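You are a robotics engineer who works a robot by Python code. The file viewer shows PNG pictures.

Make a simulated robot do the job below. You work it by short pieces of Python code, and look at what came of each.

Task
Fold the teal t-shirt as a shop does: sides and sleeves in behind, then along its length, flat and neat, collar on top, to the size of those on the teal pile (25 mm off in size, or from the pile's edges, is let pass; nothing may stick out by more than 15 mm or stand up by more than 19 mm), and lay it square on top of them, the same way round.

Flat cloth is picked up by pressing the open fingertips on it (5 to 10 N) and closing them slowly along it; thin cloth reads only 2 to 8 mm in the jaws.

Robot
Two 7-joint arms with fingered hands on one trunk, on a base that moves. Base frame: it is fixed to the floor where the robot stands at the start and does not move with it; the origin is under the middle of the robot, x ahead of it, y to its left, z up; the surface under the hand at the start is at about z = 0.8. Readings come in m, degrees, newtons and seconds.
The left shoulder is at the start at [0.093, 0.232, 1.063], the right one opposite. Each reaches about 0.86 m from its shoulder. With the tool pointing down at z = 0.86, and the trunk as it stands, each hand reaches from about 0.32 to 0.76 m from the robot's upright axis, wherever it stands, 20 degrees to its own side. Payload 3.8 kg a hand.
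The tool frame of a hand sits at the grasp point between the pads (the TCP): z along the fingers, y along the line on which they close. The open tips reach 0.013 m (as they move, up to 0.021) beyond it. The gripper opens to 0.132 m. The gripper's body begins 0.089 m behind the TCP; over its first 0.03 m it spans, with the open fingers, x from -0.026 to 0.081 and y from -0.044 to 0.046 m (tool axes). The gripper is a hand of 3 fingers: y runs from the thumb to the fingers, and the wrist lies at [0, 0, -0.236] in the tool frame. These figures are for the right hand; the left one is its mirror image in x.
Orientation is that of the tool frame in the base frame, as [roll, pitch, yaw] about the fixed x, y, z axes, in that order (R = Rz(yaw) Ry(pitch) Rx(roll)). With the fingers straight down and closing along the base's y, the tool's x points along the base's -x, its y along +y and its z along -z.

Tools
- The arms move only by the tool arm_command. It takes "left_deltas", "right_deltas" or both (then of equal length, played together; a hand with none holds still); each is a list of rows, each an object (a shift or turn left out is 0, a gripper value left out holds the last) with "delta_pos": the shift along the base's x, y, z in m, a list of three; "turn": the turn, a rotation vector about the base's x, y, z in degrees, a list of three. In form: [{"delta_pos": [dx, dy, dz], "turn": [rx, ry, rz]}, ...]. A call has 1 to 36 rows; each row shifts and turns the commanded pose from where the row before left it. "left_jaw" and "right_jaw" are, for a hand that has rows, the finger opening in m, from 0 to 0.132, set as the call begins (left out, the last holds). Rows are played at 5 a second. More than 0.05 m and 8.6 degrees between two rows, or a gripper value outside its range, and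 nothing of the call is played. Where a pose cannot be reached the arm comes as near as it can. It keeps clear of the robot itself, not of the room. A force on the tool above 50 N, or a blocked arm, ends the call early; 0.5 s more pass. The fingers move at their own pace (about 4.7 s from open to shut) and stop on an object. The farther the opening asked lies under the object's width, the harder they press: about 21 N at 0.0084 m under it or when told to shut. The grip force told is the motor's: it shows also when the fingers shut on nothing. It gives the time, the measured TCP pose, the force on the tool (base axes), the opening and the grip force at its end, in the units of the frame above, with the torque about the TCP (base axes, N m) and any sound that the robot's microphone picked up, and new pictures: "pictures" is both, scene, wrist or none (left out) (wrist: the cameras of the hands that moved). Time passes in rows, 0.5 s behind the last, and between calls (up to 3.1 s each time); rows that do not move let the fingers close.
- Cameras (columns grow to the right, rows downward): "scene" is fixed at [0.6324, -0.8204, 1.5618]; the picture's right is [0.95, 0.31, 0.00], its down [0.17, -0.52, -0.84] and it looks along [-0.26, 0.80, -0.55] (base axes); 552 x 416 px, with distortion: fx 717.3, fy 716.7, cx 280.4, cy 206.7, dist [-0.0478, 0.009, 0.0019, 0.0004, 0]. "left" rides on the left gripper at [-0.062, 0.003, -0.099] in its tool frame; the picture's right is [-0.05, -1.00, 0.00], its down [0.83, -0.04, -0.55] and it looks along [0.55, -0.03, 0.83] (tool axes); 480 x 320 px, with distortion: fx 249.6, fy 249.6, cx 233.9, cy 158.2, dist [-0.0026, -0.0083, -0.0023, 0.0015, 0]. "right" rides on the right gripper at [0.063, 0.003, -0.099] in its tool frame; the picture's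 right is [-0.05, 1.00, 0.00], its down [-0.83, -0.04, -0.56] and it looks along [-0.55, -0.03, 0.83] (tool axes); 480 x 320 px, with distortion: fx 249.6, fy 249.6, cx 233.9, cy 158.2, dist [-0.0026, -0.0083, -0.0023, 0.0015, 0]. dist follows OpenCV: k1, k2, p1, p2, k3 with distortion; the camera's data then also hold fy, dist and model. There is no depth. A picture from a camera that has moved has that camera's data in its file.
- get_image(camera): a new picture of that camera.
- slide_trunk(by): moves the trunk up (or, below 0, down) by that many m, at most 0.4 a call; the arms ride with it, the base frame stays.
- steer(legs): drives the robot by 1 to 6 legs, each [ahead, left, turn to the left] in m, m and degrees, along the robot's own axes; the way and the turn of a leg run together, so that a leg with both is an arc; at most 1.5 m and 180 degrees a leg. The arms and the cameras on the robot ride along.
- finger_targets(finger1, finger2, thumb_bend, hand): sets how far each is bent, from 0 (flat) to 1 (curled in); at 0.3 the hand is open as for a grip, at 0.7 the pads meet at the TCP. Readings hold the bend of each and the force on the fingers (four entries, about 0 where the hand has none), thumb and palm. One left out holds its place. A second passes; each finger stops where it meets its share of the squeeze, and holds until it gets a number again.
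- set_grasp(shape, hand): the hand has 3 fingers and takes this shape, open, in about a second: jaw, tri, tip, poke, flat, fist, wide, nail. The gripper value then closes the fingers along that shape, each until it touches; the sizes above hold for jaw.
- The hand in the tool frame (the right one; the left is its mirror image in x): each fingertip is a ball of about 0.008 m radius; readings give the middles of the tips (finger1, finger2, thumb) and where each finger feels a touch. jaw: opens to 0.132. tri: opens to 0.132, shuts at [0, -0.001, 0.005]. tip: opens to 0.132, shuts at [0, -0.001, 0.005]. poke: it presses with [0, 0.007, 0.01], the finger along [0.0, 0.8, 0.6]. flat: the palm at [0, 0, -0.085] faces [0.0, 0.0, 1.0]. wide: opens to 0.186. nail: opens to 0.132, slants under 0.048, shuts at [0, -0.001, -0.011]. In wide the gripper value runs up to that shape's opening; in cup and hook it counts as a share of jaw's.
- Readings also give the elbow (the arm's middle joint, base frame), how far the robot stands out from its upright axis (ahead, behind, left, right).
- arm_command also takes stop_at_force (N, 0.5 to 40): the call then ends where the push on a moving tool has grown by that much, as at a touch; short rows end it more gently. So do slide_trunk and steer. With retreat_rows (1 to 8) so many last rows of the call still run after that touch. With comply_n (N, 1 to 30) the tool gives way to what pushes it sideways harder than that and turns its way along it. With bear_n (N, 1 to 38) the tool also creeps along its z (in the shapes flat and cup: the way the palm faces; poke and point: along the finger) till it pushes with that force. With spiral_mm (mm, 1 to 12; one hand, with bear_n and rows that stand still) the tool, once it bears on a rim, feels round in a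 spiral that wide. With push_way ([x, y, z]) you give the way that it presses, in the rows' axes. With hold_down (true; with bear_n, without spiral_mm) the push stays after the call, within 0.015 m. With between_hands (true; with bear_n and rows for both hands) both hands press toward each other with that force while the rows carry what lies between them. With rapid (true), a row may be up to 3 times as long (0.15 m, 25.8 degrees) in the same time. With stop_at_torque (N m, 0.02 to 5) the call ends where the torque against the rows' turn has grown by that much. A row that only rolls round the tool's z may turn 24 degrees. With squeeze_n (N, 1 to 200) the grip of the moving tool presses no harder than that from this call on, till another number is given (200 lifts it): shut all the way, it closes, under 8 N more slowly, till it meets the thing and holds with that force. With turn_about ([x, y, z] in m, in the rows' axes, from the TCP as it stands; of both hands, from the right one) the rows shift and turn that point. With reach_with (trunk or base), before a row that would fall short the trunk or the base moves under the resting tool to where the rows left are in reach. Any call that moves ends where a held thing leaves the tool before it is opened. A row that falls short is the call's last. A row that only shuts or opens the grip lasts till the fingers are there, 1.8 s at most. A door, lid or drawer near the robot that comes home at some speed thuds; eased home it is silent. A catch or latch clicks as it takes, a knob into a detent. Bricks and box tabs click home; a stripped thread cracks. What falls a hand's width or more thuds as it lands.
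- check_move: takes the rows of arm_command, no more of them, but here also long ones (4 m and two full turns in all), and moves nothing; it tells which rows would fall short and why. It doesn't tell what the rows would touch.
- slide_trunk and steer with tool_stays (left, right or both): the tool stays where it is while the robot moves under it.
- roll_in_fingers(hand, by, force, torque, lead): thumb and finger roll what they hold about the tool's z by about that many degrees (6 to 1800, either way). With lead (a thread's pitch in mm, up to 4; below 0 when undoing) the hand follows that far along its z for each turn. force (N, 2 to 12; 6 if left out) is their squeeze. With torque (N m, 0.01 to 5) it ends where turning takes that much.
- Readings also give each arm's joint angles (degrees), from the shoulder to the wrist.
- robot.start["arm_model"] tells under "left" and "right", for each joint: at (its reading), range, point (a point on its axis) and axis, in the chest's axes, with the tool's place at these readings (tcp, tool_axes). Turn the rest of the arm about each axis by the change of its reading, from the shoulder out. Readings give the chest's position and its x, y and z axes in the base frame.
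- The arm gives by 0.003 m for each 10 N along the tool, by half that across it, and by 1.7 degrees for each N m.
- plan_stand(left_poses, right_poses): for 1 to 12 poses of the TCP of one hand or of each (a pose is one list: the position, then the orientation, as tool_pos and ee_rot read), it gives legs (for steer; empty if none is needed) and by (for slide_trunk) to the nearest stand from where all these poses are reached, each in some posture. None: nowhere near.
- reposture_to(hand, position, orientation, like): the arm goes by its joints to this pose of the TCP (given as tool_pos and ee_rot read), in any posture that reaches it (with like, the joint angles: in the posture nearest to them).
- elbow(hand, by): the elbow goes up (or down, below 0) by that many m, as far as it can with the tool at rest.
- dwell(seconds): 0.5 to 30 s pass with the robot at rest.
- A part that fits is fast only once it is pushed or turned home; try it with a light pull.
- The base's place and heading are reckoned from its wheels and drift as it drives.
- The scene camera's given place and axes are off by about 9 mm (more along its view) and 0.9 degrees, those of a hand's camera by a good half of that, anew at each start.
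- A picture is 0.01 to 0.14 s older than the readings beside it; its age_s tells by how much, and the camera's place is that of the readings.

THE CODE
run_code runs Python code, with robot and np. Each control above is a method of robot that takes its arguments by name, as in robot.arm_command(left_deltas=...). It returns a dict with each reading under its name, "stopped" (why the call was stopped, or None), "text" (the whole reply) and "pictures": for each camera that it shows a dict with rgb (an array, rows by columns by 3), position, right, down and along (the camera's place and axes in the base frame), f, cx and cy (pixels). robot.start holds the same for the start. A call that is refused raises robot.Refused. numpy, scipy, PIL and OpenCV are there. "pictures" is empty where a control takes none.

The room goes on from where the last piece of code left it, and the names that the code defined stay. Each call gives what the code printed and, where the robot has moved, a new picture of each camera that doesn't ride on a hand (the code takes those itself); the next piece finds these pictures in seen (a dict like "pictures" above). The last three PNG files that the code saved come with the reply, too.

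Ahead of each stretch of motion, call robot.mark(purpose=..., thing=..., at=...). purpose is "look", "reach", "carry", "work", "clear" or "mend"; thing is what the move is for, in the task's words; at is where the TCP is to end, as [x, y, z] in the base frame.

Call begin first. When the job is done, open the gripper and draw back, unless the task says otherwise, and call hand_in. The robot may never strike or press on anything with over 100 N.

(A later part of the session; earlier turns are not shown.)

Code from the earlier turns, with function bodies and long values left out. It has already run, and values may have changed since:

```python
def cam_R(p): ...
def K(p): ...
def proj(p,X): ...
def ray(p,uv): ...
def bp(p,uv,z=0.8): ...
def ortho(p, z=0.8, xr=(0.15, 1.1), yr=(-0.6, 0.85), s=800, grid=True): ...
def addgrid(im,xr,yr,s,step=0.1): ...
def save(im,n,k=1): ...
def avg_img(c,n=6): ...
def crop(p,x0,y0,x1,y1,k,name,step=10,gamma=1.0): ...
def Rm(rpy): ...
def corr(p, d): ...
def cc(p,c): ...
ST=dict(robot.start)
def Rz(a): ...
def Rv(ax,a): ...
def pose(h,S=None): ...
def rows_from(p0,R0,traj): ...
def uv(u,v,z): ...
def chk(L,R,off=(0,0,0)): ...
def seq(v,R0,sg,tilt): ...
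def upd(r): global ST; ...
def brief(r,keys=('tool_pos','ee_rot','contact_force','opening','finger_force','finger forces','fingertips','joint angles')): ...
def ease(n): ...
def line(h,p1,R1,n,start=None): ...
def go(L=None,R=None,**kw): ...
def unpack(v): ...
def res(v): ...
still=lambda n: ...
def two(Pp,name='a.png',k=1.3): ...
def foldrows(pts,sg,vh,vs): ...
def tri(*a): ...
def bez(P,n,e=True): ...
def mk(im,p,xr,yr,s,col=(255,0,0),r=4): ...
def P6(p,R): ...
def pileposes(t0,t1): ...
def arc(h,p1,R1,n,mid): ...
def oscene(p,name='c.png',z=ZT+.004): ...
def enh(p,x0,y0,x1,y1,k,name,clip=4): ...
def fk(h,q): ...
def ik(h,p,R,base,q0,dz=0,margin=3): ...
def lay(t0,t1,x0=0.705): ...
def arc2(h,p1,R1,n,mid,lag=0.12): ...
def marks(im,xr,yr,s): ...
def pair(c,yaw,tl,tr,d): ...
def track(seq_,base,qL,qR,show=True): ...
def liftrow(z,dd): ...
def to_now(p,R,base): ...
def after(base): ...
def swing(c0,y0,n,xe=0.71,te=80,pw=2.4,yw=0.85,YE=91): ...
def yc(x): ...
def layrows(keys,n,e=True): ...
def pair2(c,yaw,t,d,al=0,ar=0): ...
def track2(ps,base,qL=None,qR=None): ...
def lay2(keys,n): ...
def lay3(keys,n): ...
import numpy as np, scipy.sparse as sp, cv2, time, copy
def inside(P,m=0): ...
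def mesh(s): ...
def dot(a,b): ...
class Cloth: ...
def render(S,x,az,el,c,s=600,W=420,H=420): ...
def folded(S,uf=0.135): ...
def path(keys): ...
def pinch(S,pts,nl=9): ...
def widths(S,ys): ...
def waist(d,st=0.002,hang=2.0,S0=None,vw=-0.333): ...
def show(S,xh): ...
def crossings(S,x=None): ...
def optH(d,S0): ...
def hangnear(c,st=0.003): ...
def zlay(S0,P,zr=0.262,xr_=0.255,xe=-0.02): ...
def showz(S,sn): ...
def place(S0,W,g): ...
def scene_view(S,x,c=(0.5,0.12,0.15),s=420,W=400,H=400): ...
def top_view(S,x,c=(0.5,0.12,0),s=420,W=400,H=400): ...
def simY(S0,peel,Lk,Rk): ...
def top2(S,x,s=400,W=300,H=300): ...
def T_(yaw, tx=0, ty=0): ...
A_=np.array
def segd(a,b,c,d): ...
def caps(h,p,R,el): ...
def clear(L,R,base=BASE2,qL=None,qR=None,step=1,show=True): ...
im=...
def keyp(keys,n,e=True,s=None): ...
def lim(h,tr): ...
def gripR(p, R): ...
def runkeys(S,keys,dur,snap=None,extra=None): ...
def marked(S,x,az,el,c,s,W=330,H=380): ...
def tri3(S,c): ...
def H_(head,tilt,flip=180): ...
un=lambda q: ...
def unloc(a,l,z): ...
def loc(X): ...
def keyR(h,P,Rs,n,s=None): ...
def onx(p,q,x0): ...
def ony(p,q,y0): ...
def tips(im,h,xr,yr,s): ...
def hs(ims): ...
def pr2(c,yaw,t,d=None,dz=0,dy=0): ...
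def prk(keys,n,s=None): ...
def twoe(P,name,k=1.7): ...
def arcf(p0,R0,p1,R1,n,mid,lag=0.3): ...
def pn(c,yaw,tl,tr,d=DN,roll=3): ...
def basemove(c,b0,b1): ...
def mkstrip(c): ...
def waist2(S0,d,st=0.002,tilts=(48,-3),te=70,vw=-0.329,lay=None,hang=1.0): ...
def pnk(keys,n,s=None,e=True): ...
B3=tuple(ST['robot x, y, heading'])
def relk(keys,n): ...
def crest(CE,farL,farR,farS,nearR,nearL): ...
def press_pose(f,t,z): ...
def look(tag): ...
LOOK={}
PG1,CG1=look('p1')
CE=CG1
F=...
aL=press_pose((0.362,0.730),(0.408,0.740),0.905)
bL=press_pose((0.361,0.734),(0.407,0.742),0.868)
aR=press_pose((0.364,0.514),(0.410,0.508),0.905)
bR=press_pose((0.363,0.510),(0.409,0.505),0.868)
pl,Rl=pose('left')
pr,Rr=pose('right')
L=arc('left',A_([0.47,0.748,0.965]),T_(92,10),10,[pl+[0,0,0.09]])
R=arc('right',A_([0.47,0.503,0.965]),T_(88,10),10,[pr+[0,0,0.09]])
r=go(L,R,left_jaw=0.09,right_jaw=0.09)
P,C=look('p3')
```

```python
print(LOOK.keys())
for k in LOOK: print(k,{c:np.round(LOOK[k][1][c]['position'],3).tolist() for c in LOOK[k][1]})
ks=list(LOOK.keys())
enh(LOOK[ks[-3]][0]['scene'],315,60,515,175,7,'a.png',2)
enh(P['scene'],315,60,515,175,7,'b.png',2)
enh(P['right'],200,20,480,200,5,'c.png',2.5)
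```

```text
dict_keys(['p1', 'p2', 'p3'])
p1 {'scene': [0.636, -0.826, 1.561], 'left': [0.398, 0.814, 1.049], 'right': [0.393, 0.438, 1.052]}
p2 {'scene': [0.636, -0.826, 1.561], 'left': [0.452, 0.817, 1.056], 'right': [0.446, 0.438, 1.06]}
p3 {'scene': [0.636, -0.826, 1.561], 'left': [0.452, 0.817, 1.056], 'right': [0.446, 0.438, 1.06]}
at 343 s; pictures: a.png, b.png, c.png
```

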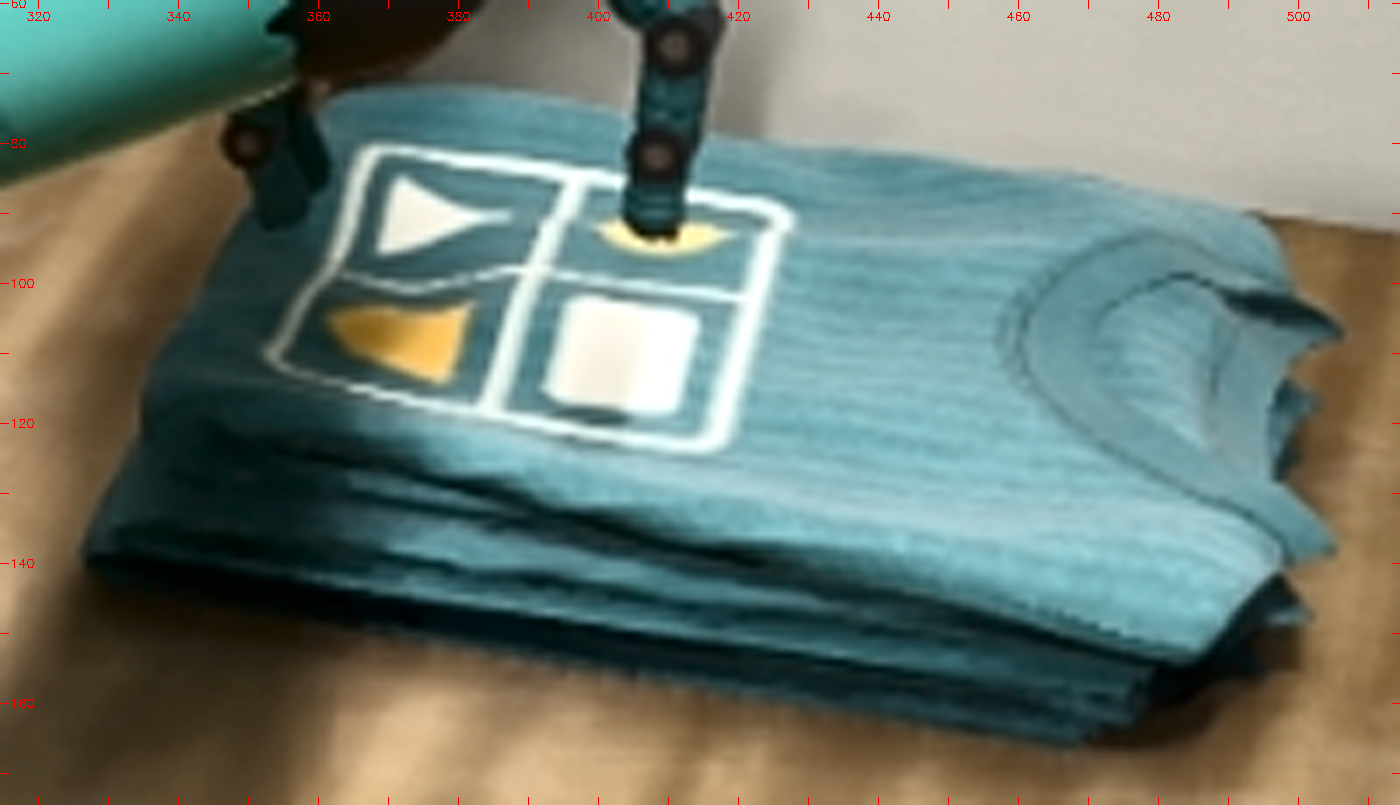

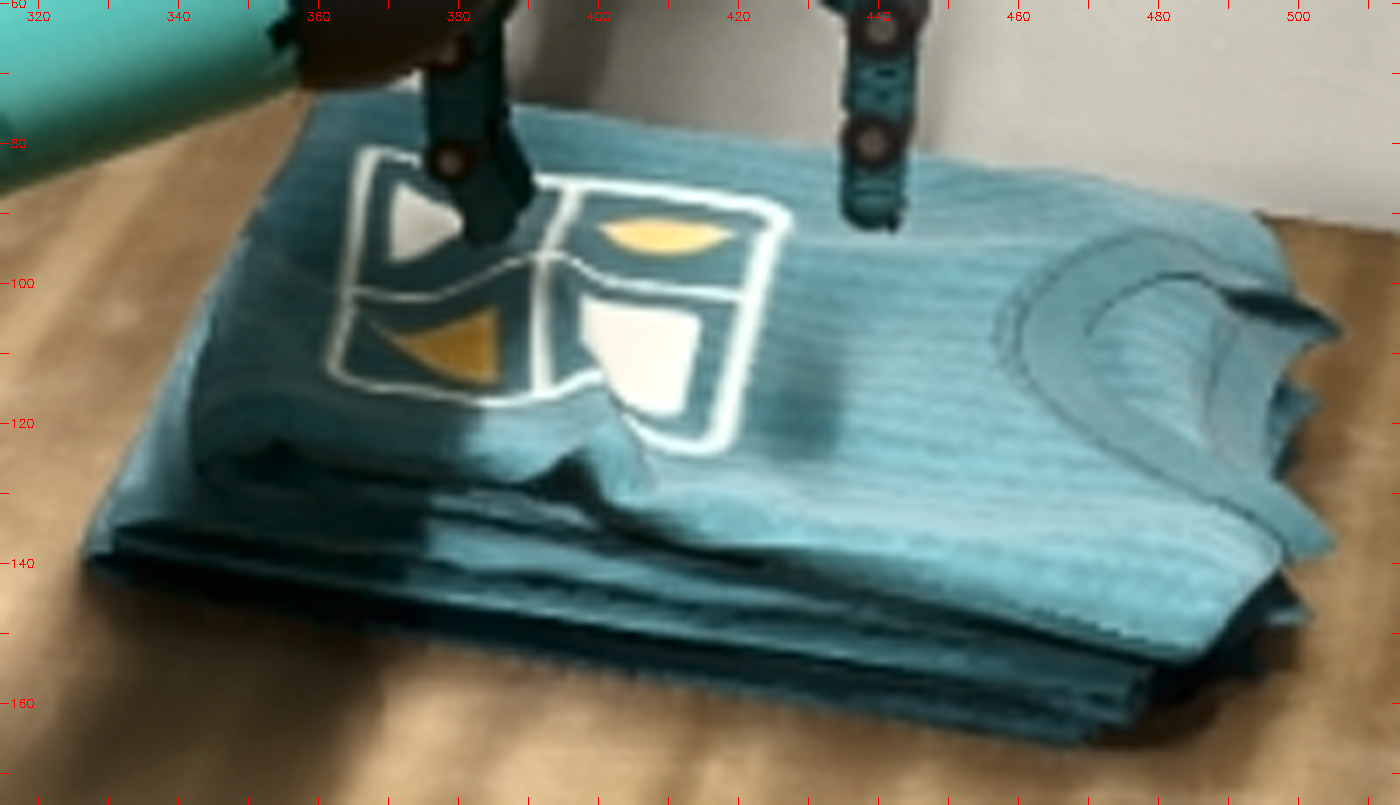

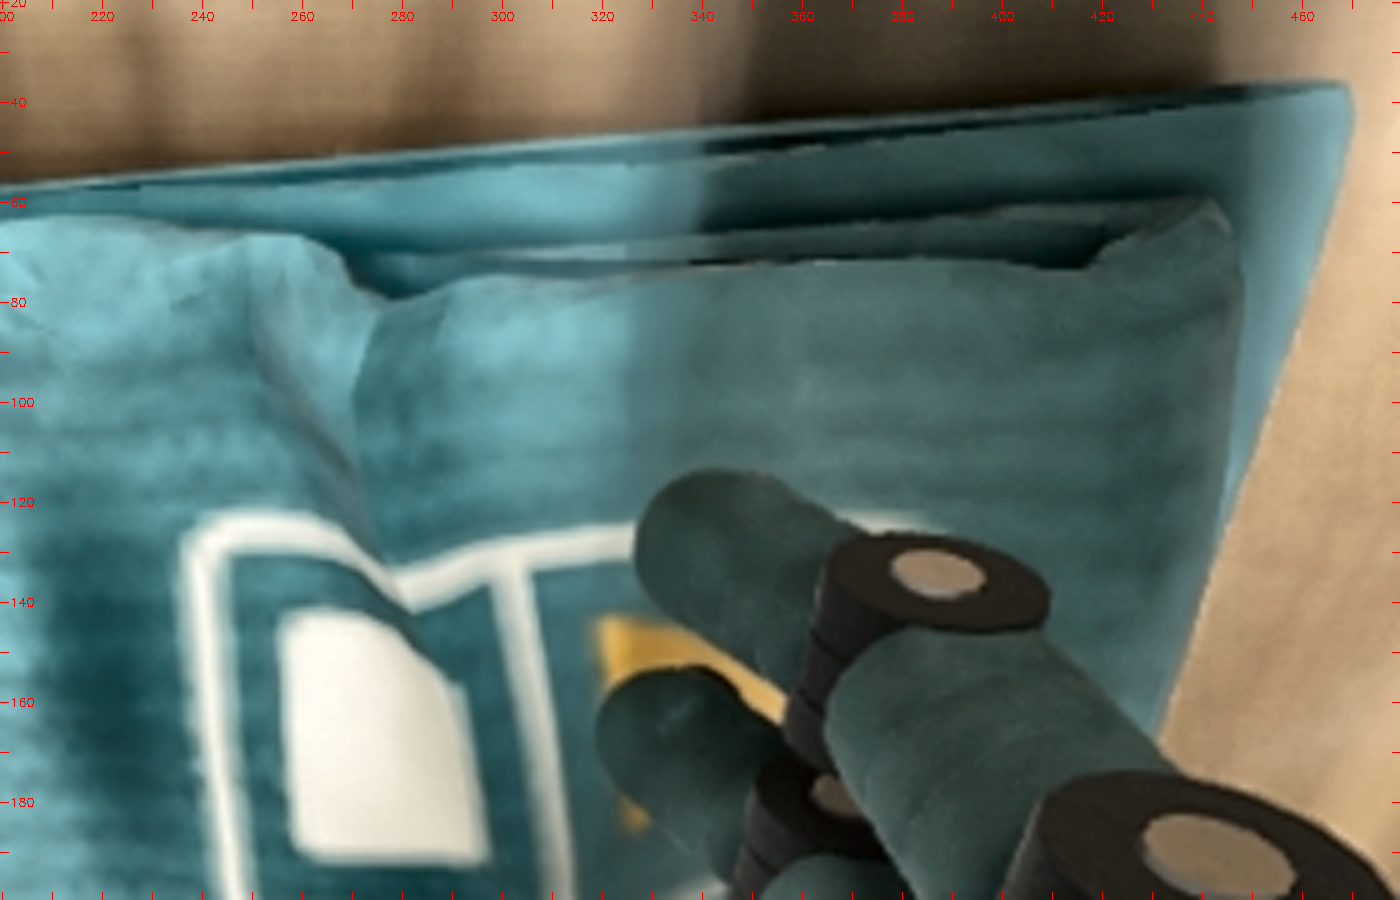

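```python
brief(ST)
Rr=T_(88,15)
tipc=A_([0,0.068,0.008])
f0=A_([0.378,0.523,0.885])
pr=f0-Rr@tipc; print(pr, 'thumb',pr+Rr@A_([0,-0.068,0.008]))
pathR=arc('right',pr,Rr,8,[A_([pr[0],pr[1],0.95])])
p2=pr+A_([0,0,-0.03]); p3=p2+A_([-0.022,-0.003,0])
full=pathR+[(p2,Rr),(p3,Rr)]
chk(None,full)
clear([pose('left')]*len(full),full,base=B3,step=2)
X,e=tri((C['left'],(184,265)),(C['right'],(280,139)),(C['scene'],(400,113.5)));print('ridge at print edge',X,e)
X,e=tri((C['left'],(147,217)),(C['right'],(312,209)),(C['scene'],(392,96)));print('print centre',X,e)
```

```text
t 343.1 stopped None base [-0.0378, 0.2358, 25.3] chest [0.0052, 0.2551, 1.05]
  left tool_pos [0.4705, 0.7482, 0.9583]; ee_rot [-170.2, -0.6, -88.4]; contact_force [-0.2, 0.1, 0.8]; opening 0.0924; finger_force 0.0; finger forces [0.0, 0.1, 0.1, 0.0, 0.0, 0.0]; fingertips [[-0.0125, 0.0527, 0.0055], [0.0114, 0.0538, 0.0055], [-0.0004, -0.0542, 0.0037]]; joint angles [118.6, 58.5, -65.0, 60.1, -88.9, 95.4, 5.4]
  right tool_pos [0.4709, 0.5024, 0.9588]; ee_rot [-170.1, 0.0, -92.0]; contact_force [0.5, -0.8, -0.1]; opening 0.091; finger_force 0.1; finger forces [0.0, 0.0, 0.0, 0.0, 0.1, 0.1]; fingertips [[0.012, 0.0537, 0.0054], [-0.0114, 0.053, 0.0051], [-0.0006, -0.0542, 0.0042]]; joint angles [133.8, 32.9, -78.5, 71.4, 96.1, -96.4, -85.0]
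[0.4416 0.5206 0.9103] thumb [0.5093 0.5183 0.9202]
every row is in reach
right fingertips at the last pose, as now bent (base frame): [[0.368, 0.508, 0.861], [0.37, 0.532, 0.862], [0.472, 0.516, 0.89]]
[0.47 0.75 0.96] [0.46 0.51 0.95] gap 0.116 (5, 5) err 0.0 0.0 [119.  59. -65.  60. -89.  95.   6.] [134.  32. -79.  73.  95. -96. -83.] [0.14 0.74 1.11]
[0.47 0.75 0.96] [0.45 0.52 0.94] gap 0.111 (5, 5) err 0.0 0.0 [119.  59. -65.  60. -89.  95.   6.] [134.  30. -80.  75.  94. -95. -80.] [0.14 0.74 1.11]
[0.47 0.75 0.96] [0.44 0.52 0.93] gap 0.111 (5, 5) err 0.0 0.0 [119.  59. -65.  60. -89.  95.   6.] [133.  29. -81.  77.  92. -93. -77.] [0.14 0.74 1.11]
[0.47 0.75 0.96] [0.44 0.52 0.91] gap 0.112 (5, 5) err 0.0 0.0 [119.  59. -65.  60. -89.  95.   6.] [132.  29. -82.  78.  90. -92. -75.] [0.14 0.74 1.11]
[0.47 0.75 0.96] [0.42 0.52 0.88] gap 0.128 (5, 5) err 0.0 0.0 [119.  59. -65.  60. -89.  95.   6.] [130.  29. -83.  83.  89. -90. -70.] [0.14 0.74 1.11]
ridge at print edge [0.4497 0.5416 0.8752] [[1.7, -1.7], [-2.0, -2.1], [-1.6, -1.4]]
print centre [0.4167 0.624  0.8725] [[2.8, -1.1], [-1.5, -1.0], [-1.7, -1.0]]
at 343 s; pictures: scene
```

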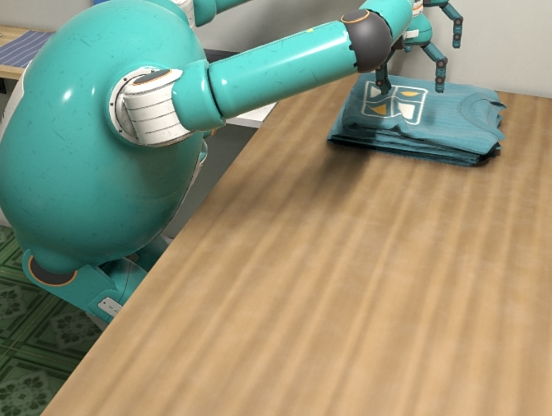

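```python
tipc=A_([0,0.068,0.005])
f0=A_([0.378,0.523,0.872]); pr=f0-Rr@tipc
robot.mark(purpose='mend',thing='wrinkle in the teal t-shirt',at=(pr+A_([-0.02,-0.003,-0.016])).round(3).tolist())
r=go(None,arc('right',pr,Rr,8,[A_([pr[0],pr[1],0.95])]),right_jaw=0.12); brief(r,('tool_pos','contact_force','opening'))
rows=still(8)+[{'delta_pos':[-0.0025,-0.0004,0]} for _ in range(8)]+still(1)
r=upd(robot.arm_command(right_deltas=rows,bear_n=5,push_way=[0,0,-1])); brief(r,('tool_pos','ee_rot','contact_force','opening','finger forces'))
P,C=look('m1')
```

```text
t 345.1 stopped None base [-0.0378, 0.2358, 25.3] chest [0.0051, 0.2552, 1.05]
  left tool_pos [0.47, 0.7487, 0.9582]; contact_force [-0.5, 0.3, 0.4]; opening 0.0924
  right tool_pos [0.4424, 0.5205, 0.8939]; contact_force [0.0, -0.8, 0.0]; opening 0.12
t 348.7 stopped None base [-0.0378, 0.2358, 25.3] chest [0.0051, 0.2551, 1.0499]
  left tool_pos [0.4701, 0.7484, 0.9582]; ee_rot [-170.1, -0.6, -88.3]; contact_force [-0.6, -0.2, 0.4]; opening 0.0924; finger forces [0.0, 0.0, 0.0, 0.0, 0.0, 0.1]
  right tool_pos [0.4229, 0.5177, 0.8807]; ee_rot [-165.2, 0.8, -92.2]; contact_force [3.6, -0.6, 5.0]; opening 0.1212; finger forces [0.0, 0.0, 0.0, 0.0, 0.0, 0.0]
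at 349 s; pictures: scene, a.png, b.png, c.png
```

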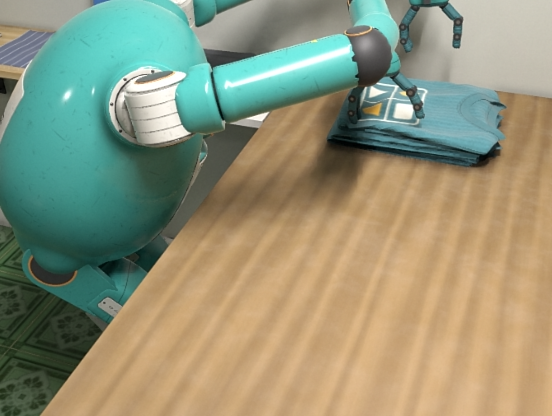

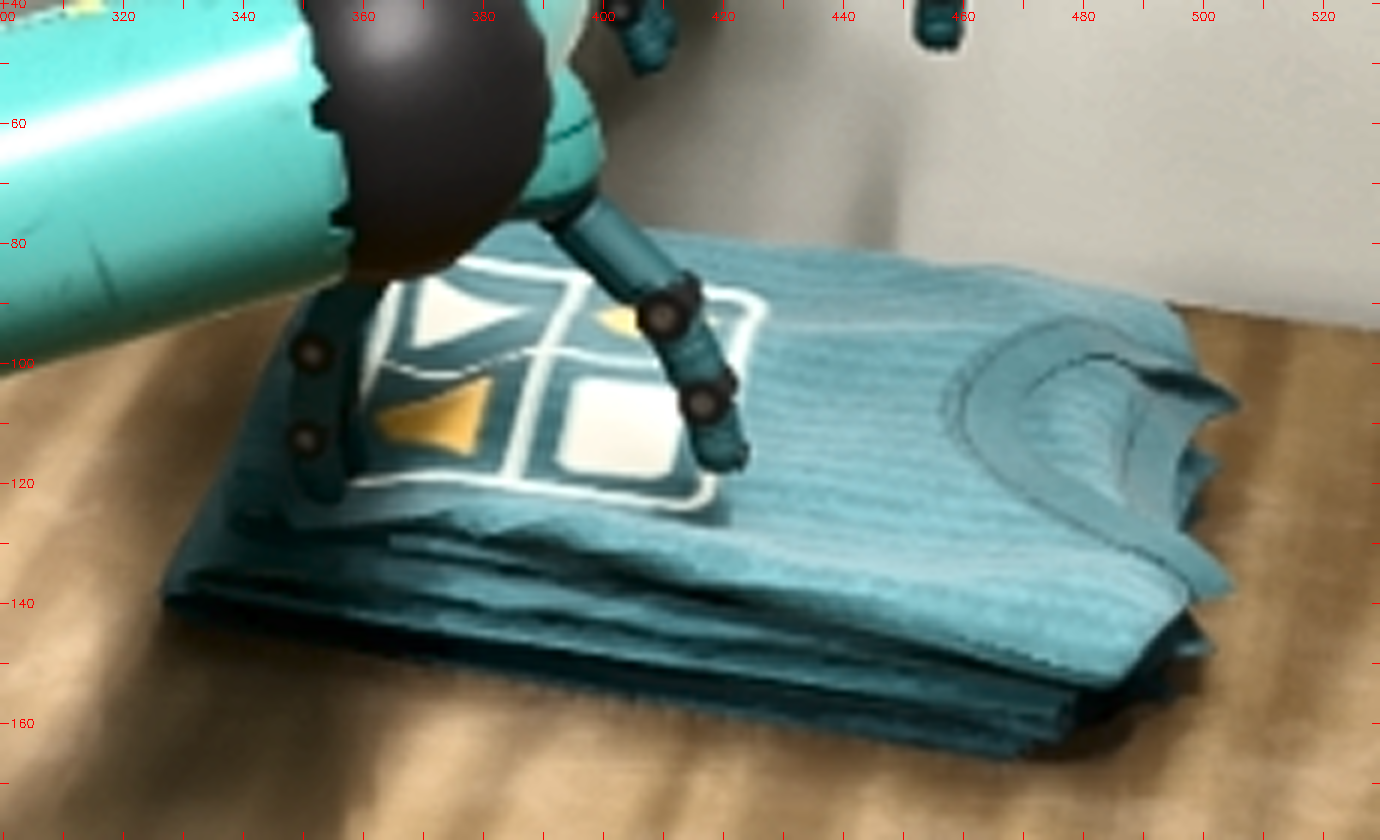

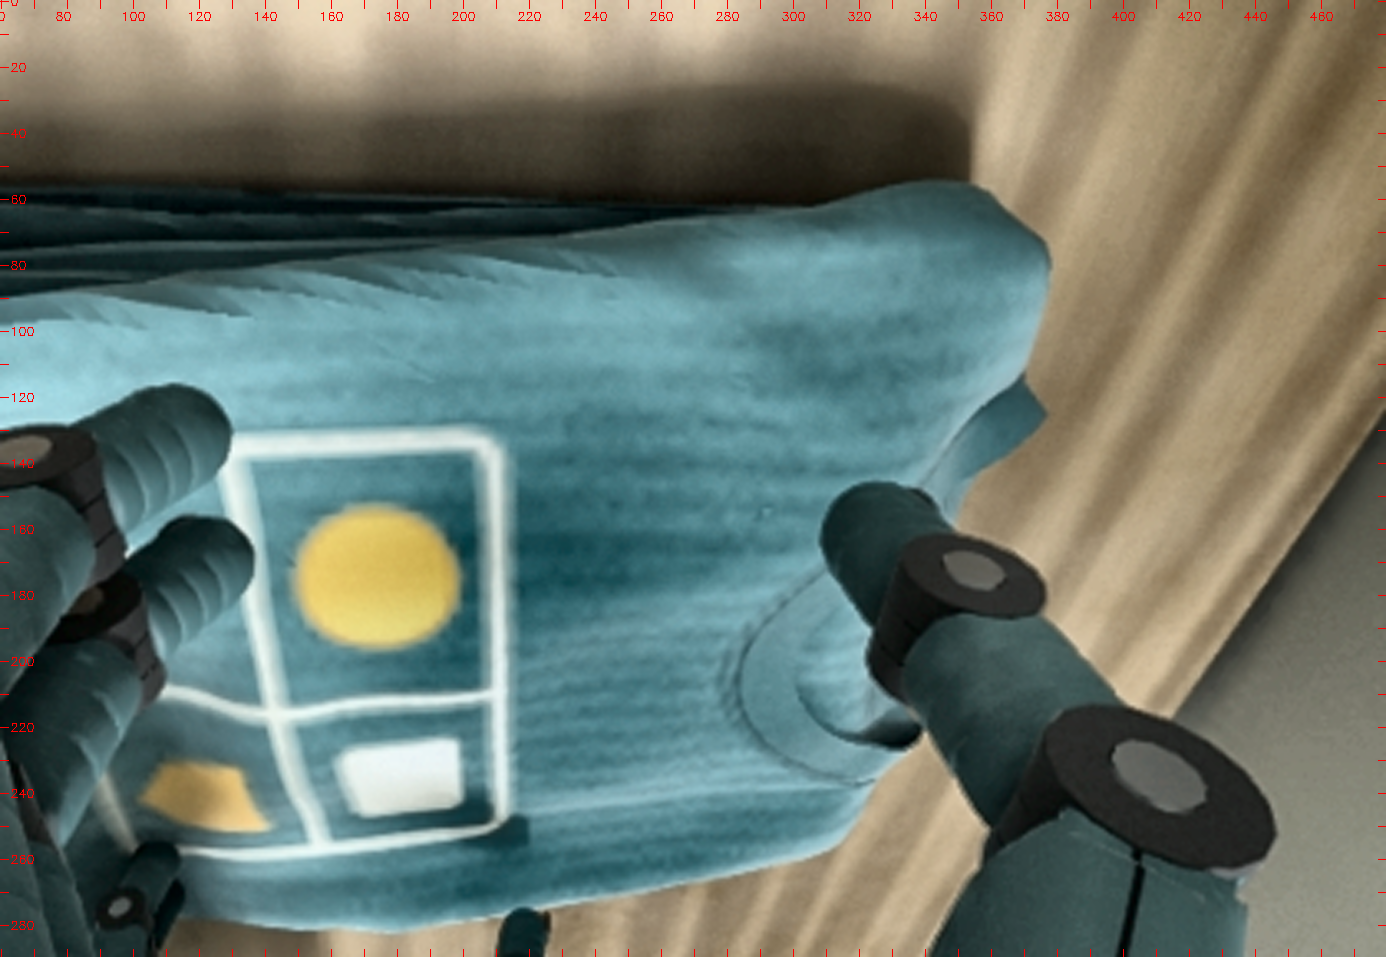

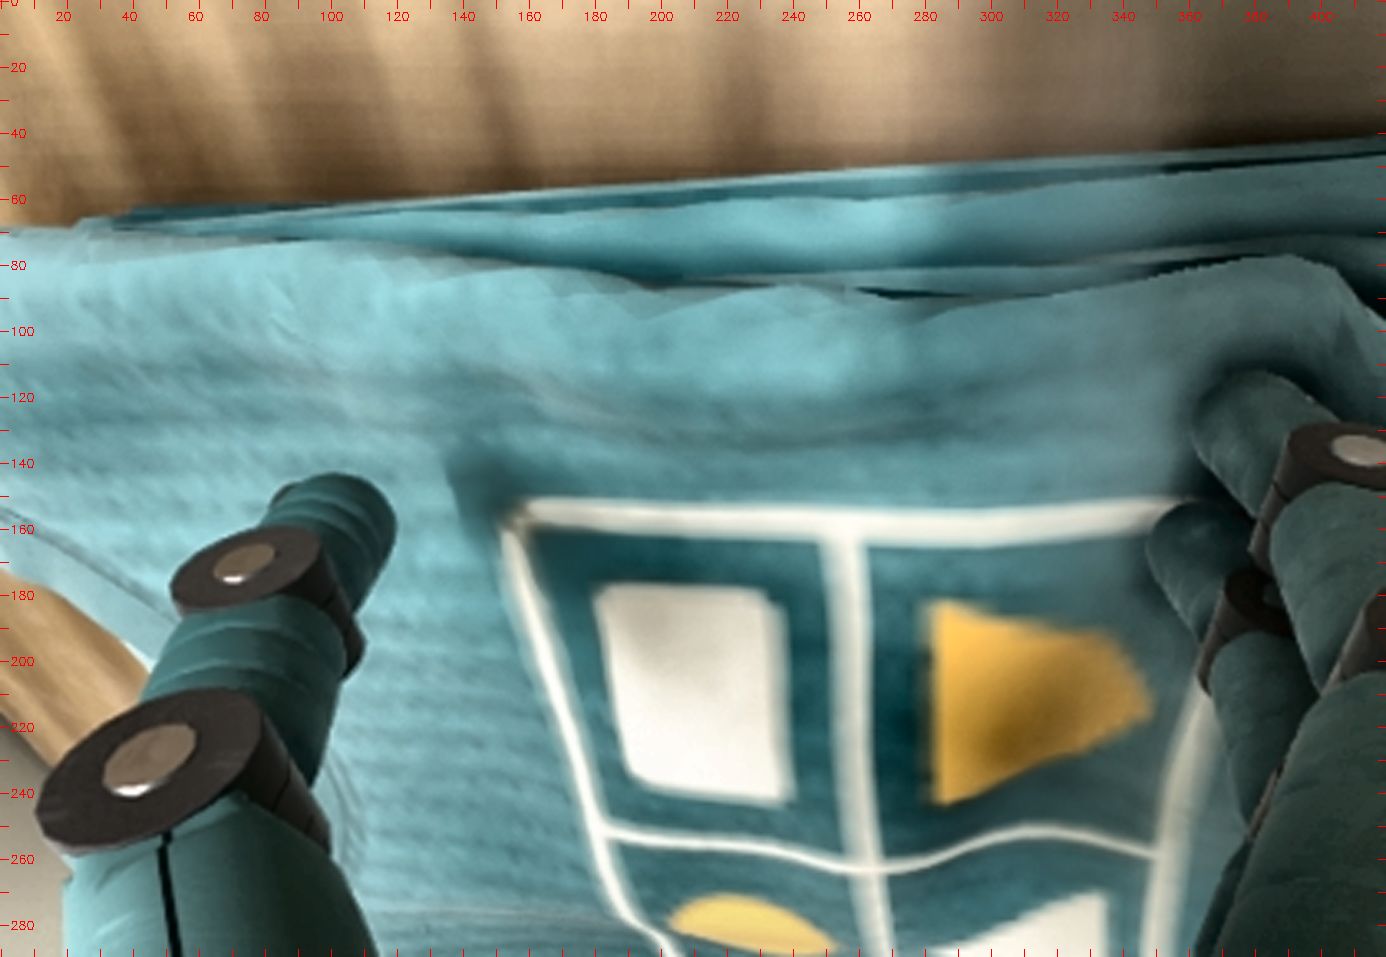

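```python
p,Rn=pose('right')
robot.mark(purpose='clear',thing='teal t-shirt',at=(p+A_([0,0,0.07])).round(3).tolist())
rows=[{'delta_pos':[0,0,d]} for d in (0.004,0.007,0.011,0.016,0.018,0.013,0.006)]
r=upd(robot.arm_command(right_deltas=rows)); brief(r,('tool_pos','ee_rot','contact_force','opening'))
P,C=look('m2')
```

```text
t 351.0 stopped None base [-0.0378, 0.2358, 25.3] chest [0.005, 0.2552, 1.0499]
  left tool_pos [0.47, 0.7485, 0.9582]; ee_rot [-170.1, -0.6, -88.3]; contact_force [-0.5, 0.4, 0.5]; opening 0.0924
  right tool_pos [0.4219, 0.5169, 0.9537]; ee_rot [-164.9, 0.5, -92.3]; contact_force [-0.2, -0.9, -0.1]; opening 0.1204
at 351 s; pictures: scene, a.png, b.png, c.png
```

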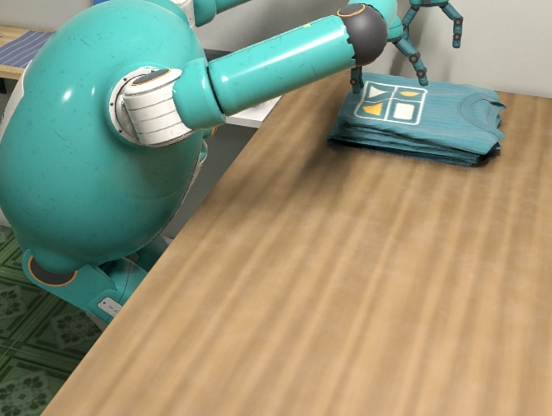

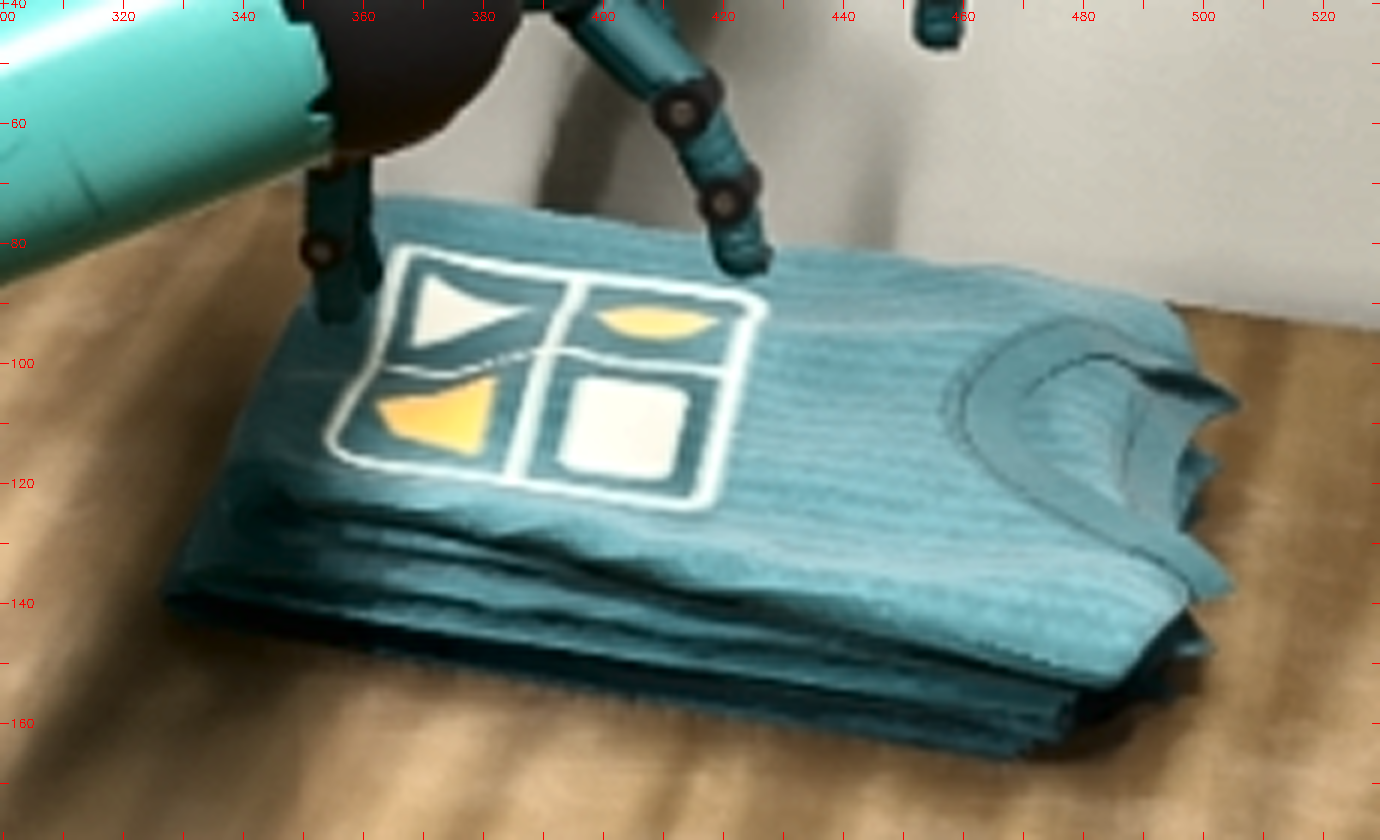

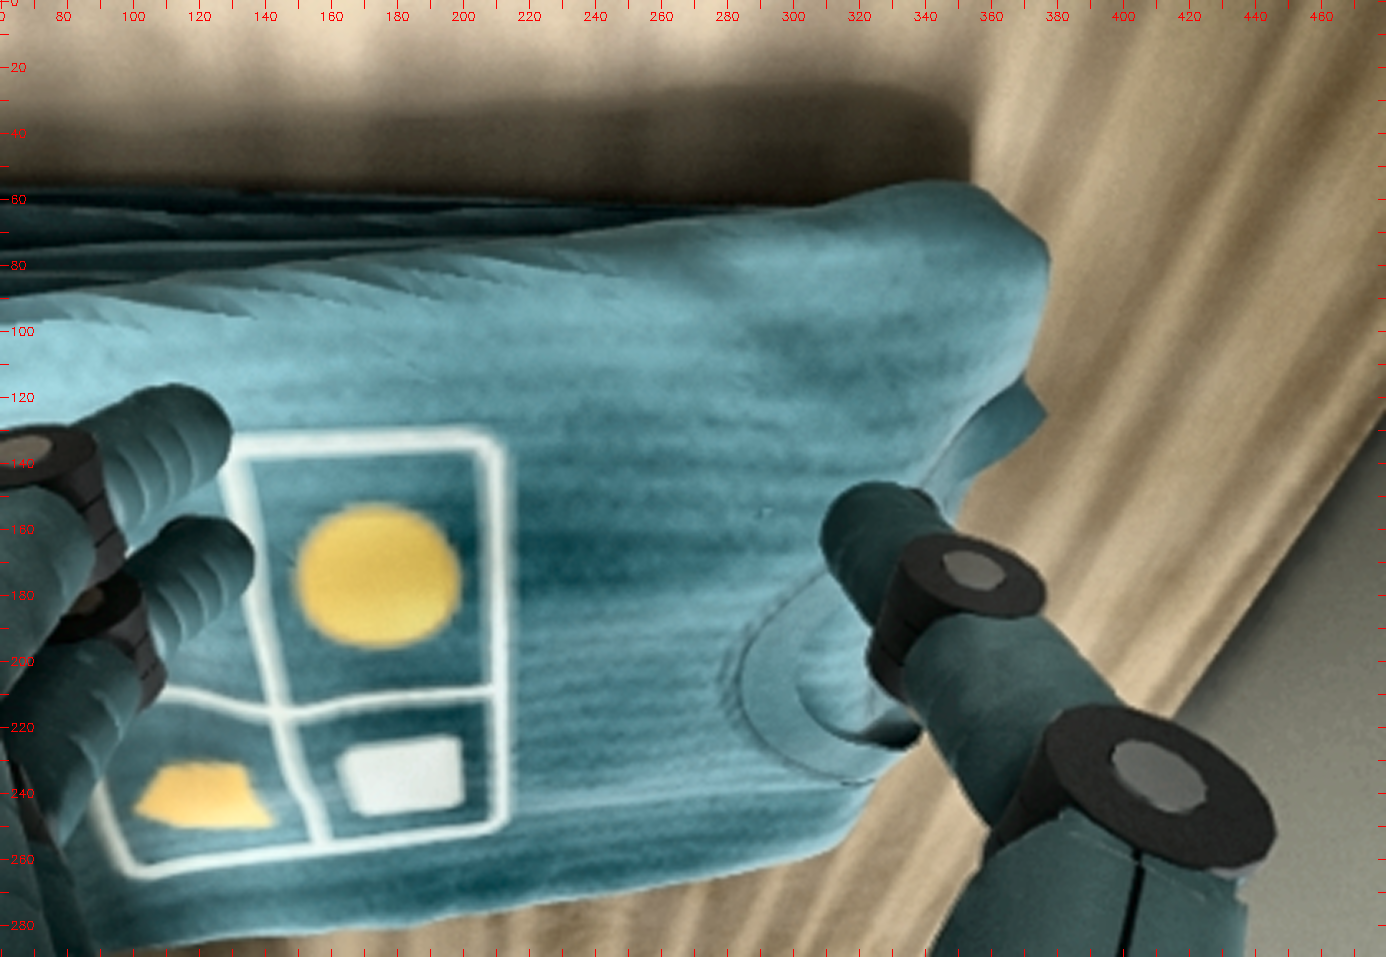

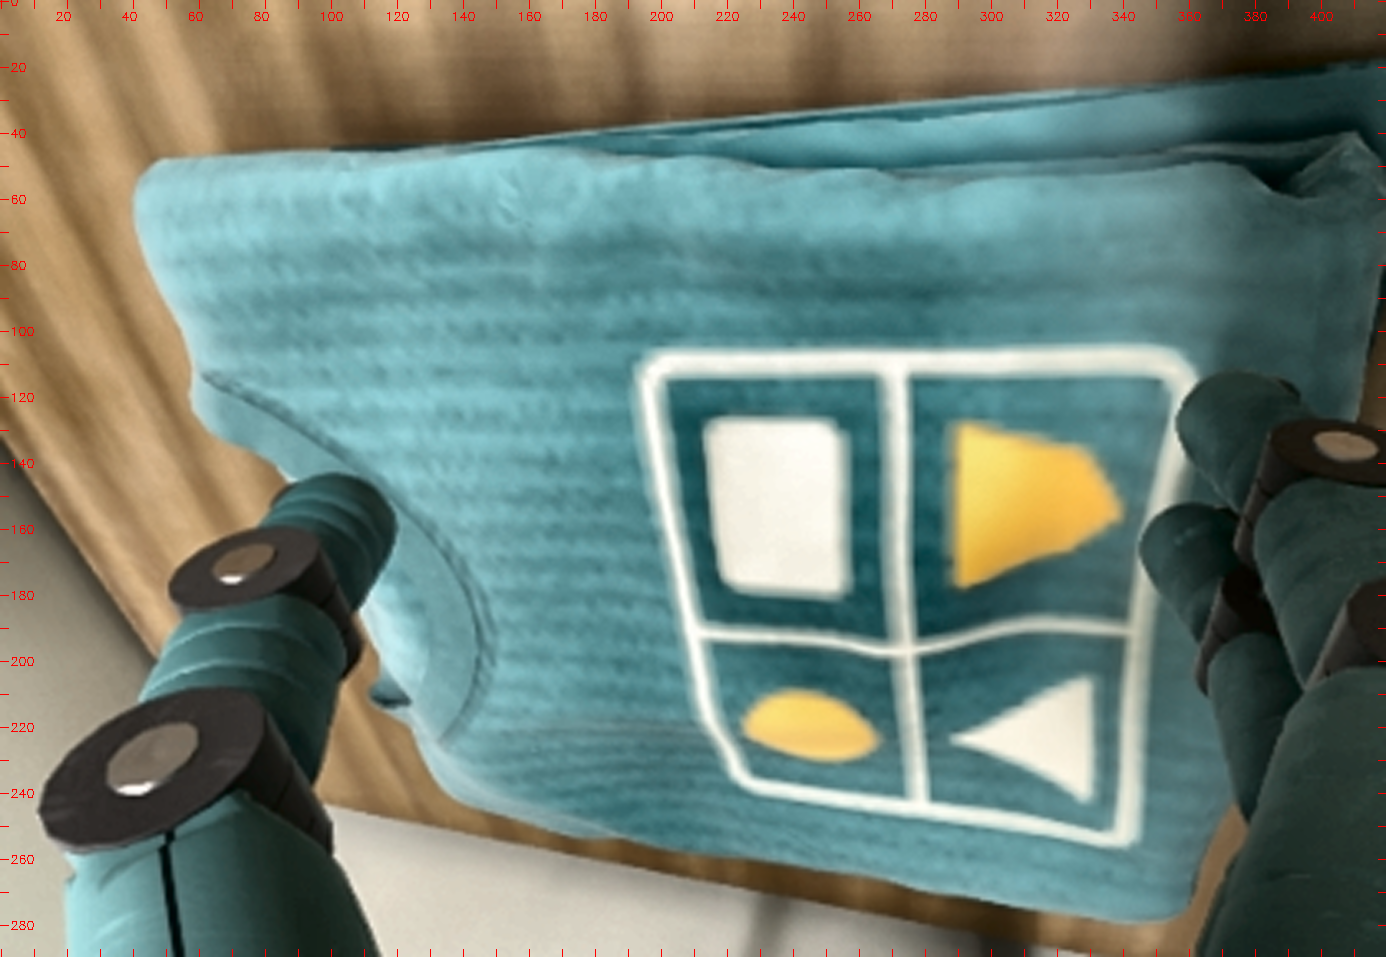

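```python
farL=[(62,89),(100,87),(150,80),(200,74),(250,67),(300,62),(340,54),(365,60)]
farR=[(355,277),(340,279),(310,274),(280,268),(250,263),(200,256),(170,252),(145,244)]
farS=[(364,72.5),(372,72.3),(390,74.5),(410,78),(430,80),(450,83),(470,84.5),(490,89)]
nearR=[(408,40),(370,50),(330,52),(290,54),(250,51),(200,46),(150,44),(100,46),(50,48)]
nearL=[(92,287),(110,285),(140,282),(180,279),(220,274),(260,268),(300,260)]
crest(C,farL,farR,farS,nearR,nearL)
for nm,l,r_,s in [('near waist corner',(100,264),(355,110),(354.5,113)),('near mid',(157,256),(271,109),(385,119)),('near top',(211,249),(197,110),(417,123)),('centre',(146,216),(274,197),(390,97.5)),('top mid',(211,209),(209,191),(421,101.5)),('far top',(210,133),(226,237),(426,90)),('far mid',(131,135),(279,244),(396,85.5))]:
    X,e=tri((C['left'],l),(C['right'],r_),(C['scene'],s));print(nm,X.round(3),e)
X,e=tri((C['right'],(342,253)),(C['scene'],(367,81)));print('far waist',X.round(3),e)
X,e=tri((C['right'],(344,191)),(C['scene'],(362,100.5)));print('mid waist',X.round(3),e)
enh(P['right'],280,0,480,300,3.3,'b.png',3); enh(P['left'],0,30,200,320,3.3,'c.png',3)
enh(P['scene'],315,60,415,155,10,'a.png',3)
```

```text
far outer [[0.37, 0.751], [0.395, 0.753], [0.43, 0.759], [0.466, 0.764], [0.503, 0.77], [0.542, 0.776], [0.574, 0.783], [0.597, 0.779]]
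far crest 0.725 [[0.323, 0.875], [0.338, 0.88], [0.37, 0.881], [0.404, 0.881], [0.439, 0.882], [0.503, 0.885], [0.544, 0.888], [0.584, 0.884]] | scene [[0.335, 0.873], [0.354, 0.876], [0.396, 0.876], [0.443, 0.875], [0.489, 0.876], [0.535, 0.876], [0.58, 0.879], [0.625, 0.875]]
far crest 0.74 [[0.319, 0.865], [0.336, 0.871], [0.369, 0.872], [0.404, 0.871], [0.442, 0.872], [0.509, 0.876], [0.552, 0.879], [0.595, 0.874]] | scene [[0.332, 0.866], [0.351, 0.869], [0.394, 0.87], [0.441, 0.868], [0.488, 0.87], [0.534, 0.869], [0.579, 0.872], [0.625, 0.868]]
near outer [[0.332, 0.487], [0.352, 0.492], [0.376, 0.492], [0.402, 0.493], [0.43, 0.49], [0.468, 0.485], [0.509, 0.481], [0.557, 0.481], [0.612, 0.48]]
near crest 0.505 [[0.336, 0.869], [0.357, 0.869], [0.392, 0.869], [0.441, 0.872], [0.493, 0.872], [0.549, 0.87], [0.61, 0.866]]
near crest 0.52 [[0.342, 0.878], [0.361, 0.878], [0.395, 0.878], [0.442, 0.881], [0.491, 0.881], [0.544, 0.879], [0.603, 0.875]]
near waist corner [0.353 0.537 0.86 ] [[3.0, -0.3], [-1.1, 2.1], [-1.7, -0.1]]
near mid [0.418 0.538 0.857] [[2.7, -1.0], [-2.3, 0.6], [-2.4, -0.4]]
near top [0.486 0.54  0.856] [[2.9, -0.9], [-1.9, 0.4], [-2.6, -0.1]]
centre [0.414 0.623 0.869] [[1.3, -1.3], [-1.7, -1.4], [-1.3, -1.0]]
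top mid [0.481 0.626 0.868] [[3.1, -1.1], [-0.3, -1.3], [-1.6, -0.8]]
far top [0.478 0.712 0.858] [[3.1, -2.1], [-2.4, -2.0], [-2.6, -1.1]]
far mid [0.41  0.71  0.859] [[2.0, -1.1], [-2.4, -0.7], [-1.9, -0.6]]
far waist [0.342 0.707 0.86 ] [[-4.4, -0.3], [-1.9, -0.2]]
mid waist [0.35  0.626 0.848] [[-4.2, -0.1], [-1.6, -0.2]]
at 351 s; pictures: b.png, c.png, a.png
```

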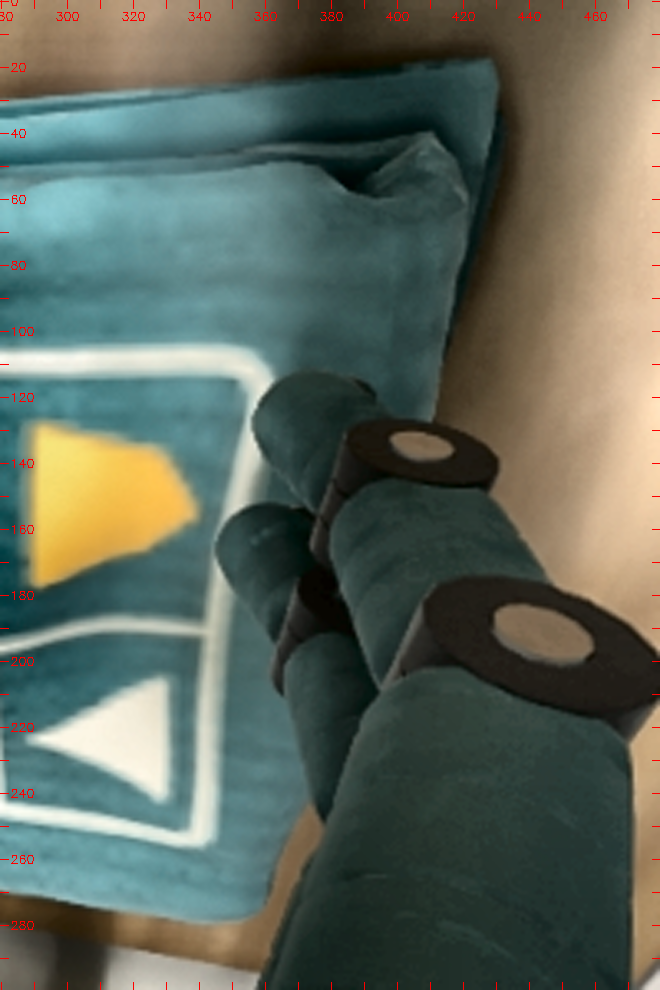

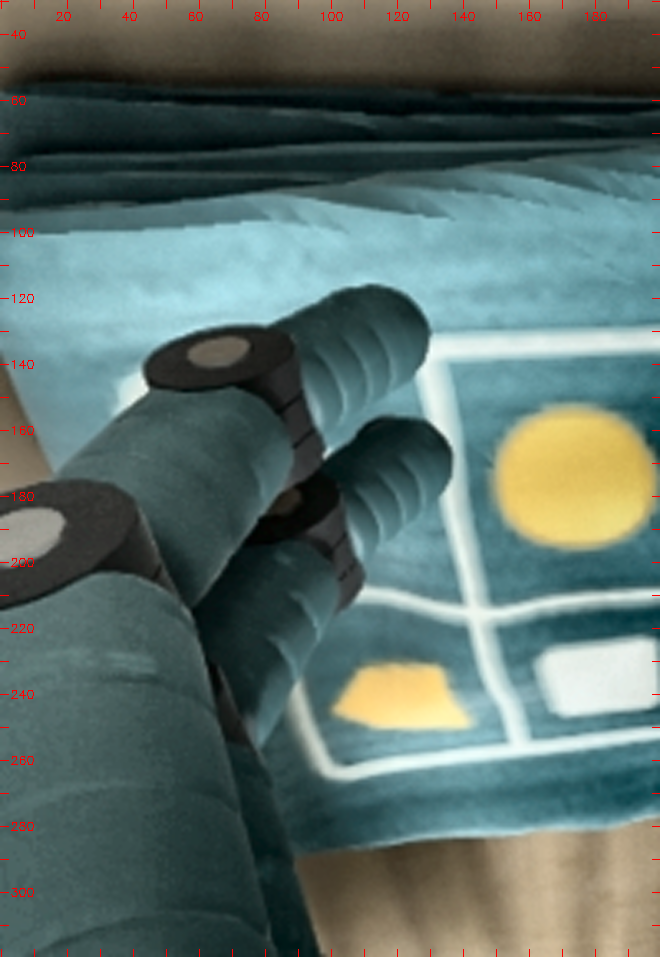

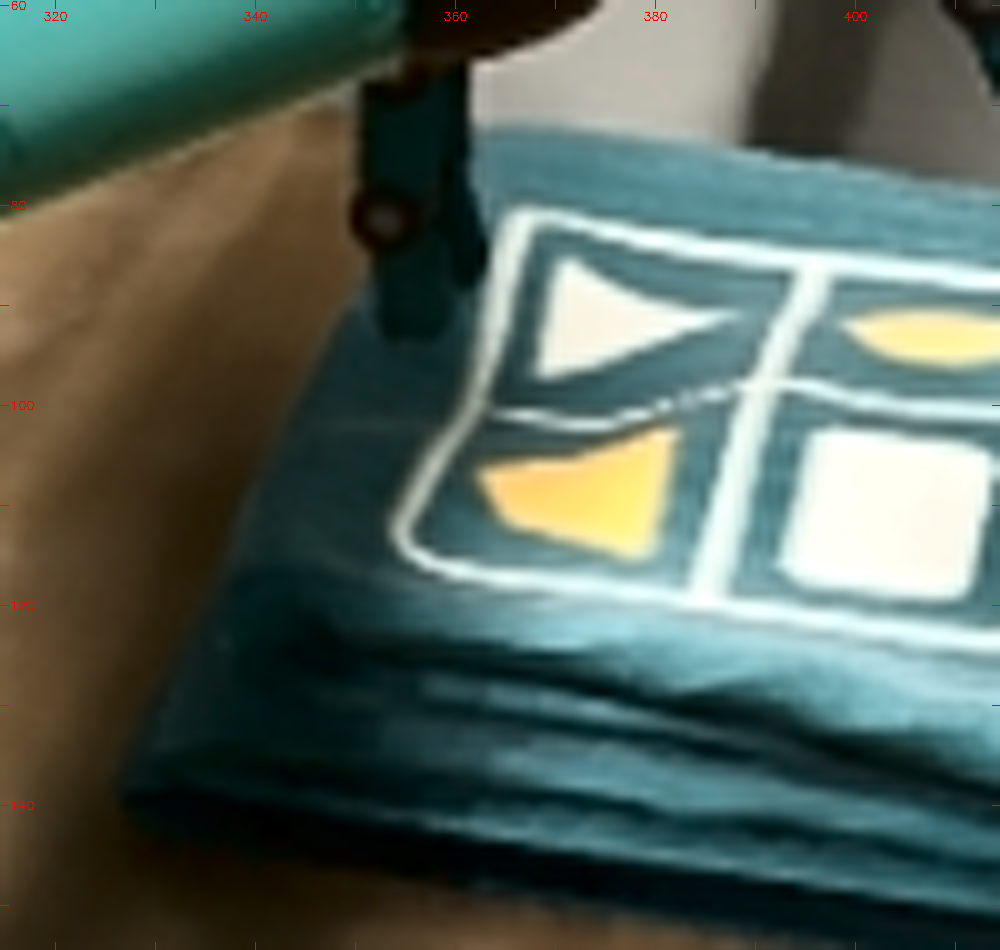

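```python
from scipy.ndimage import gaussian_filter as gf
Pm={c:avg_img(c,40) for c in ('left','right')}
def gray(p): return np.log(np.asarray(p['rgb'],np.float32).mean(2)+5)
xr=(0.29,0.70); yr=(0.46,0.80); s=1000
H=int((xr[1]-xr[0])*s); W=int((yr[1]-yr[0])*s)
xs=xr[1]-(np.arange(H)+.5)/s; ys=yr[1]-(np.arange(W)+.5)/s
XX,YY=np.meshgrid(xs,ys,indexing='ij')
def warp(g,c,z,dx=0):
    uv=proj(c,np.stack([XX.ravel()+dx,YY.ravel(),np.full(XX.size,z)],1)).astype(np.float32)
    return cv2.remap(g,uv[:,0].reshape(H,W),uv[:,1].reshape(H,W),cv2.INTER_CUBIC)
gl,gr=gray(Pm['left']),gray(Pm['right'])
def hp(a): return gf(a,1.0)-gf(a,4)
zs=np.arange(0.835,0.89,0.0005)
best=None
def vol(dx):
    V=[]
    for z in zs:
        a=hp(warp(gl,C['left'],z,dx/2)); b=hp(warp(gr,C['right'],z,-dx/2))
        a=a/np.sqrt(gf(a*a,3)+1e-6); b=b/np.sqrt(gf(b*b,3)+1e-6)
        V.append(gf(a*b,(8,4)))
    return np.array(V)
V=vol(0.0)
Z=zs[V.argmax(0)]; Q=V.max(0)
import matplotlib; matplotlib.use('Agg'); import matplotlib.pyplot as plt
fig,ax=plt.subplots(1,3,figsize=(18,8))
ex=[yr[1],yr[0],xr[0],xr[1]]
im=ax[0].imshow(np.where(Q>0.45,Z,np.nan),extent=ex,cmap='turbo',vmin=0.84,vmax=0.885); plt.colorbar(im,ax=ax[0])
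ax[1].imshow(hp(warp(gl,C['left'],0.86)),extent=ex,cmap='gray',vmin=-.02,vmax=.02); ax[2].imshow(hp(warp(gr,C['right'],0.86)),extent=ex,cmap='gray',vmin=-.02,vmax=.02)
plt.tight_layout(); plt.savefig('a.png',dpi=80)
```

```text
Traceback (most recent call last):
  File "code145", line 24, in <module>
    import matplotlib; matplotlib.use('Agg'); import matplotlib.pyplot as plt
    ^^^^^^^^^^^^^^^^^
ModuleNotFoundError: No module named 'matplotlib'
at 351 s; pictures: none, as the robot has not moved
```

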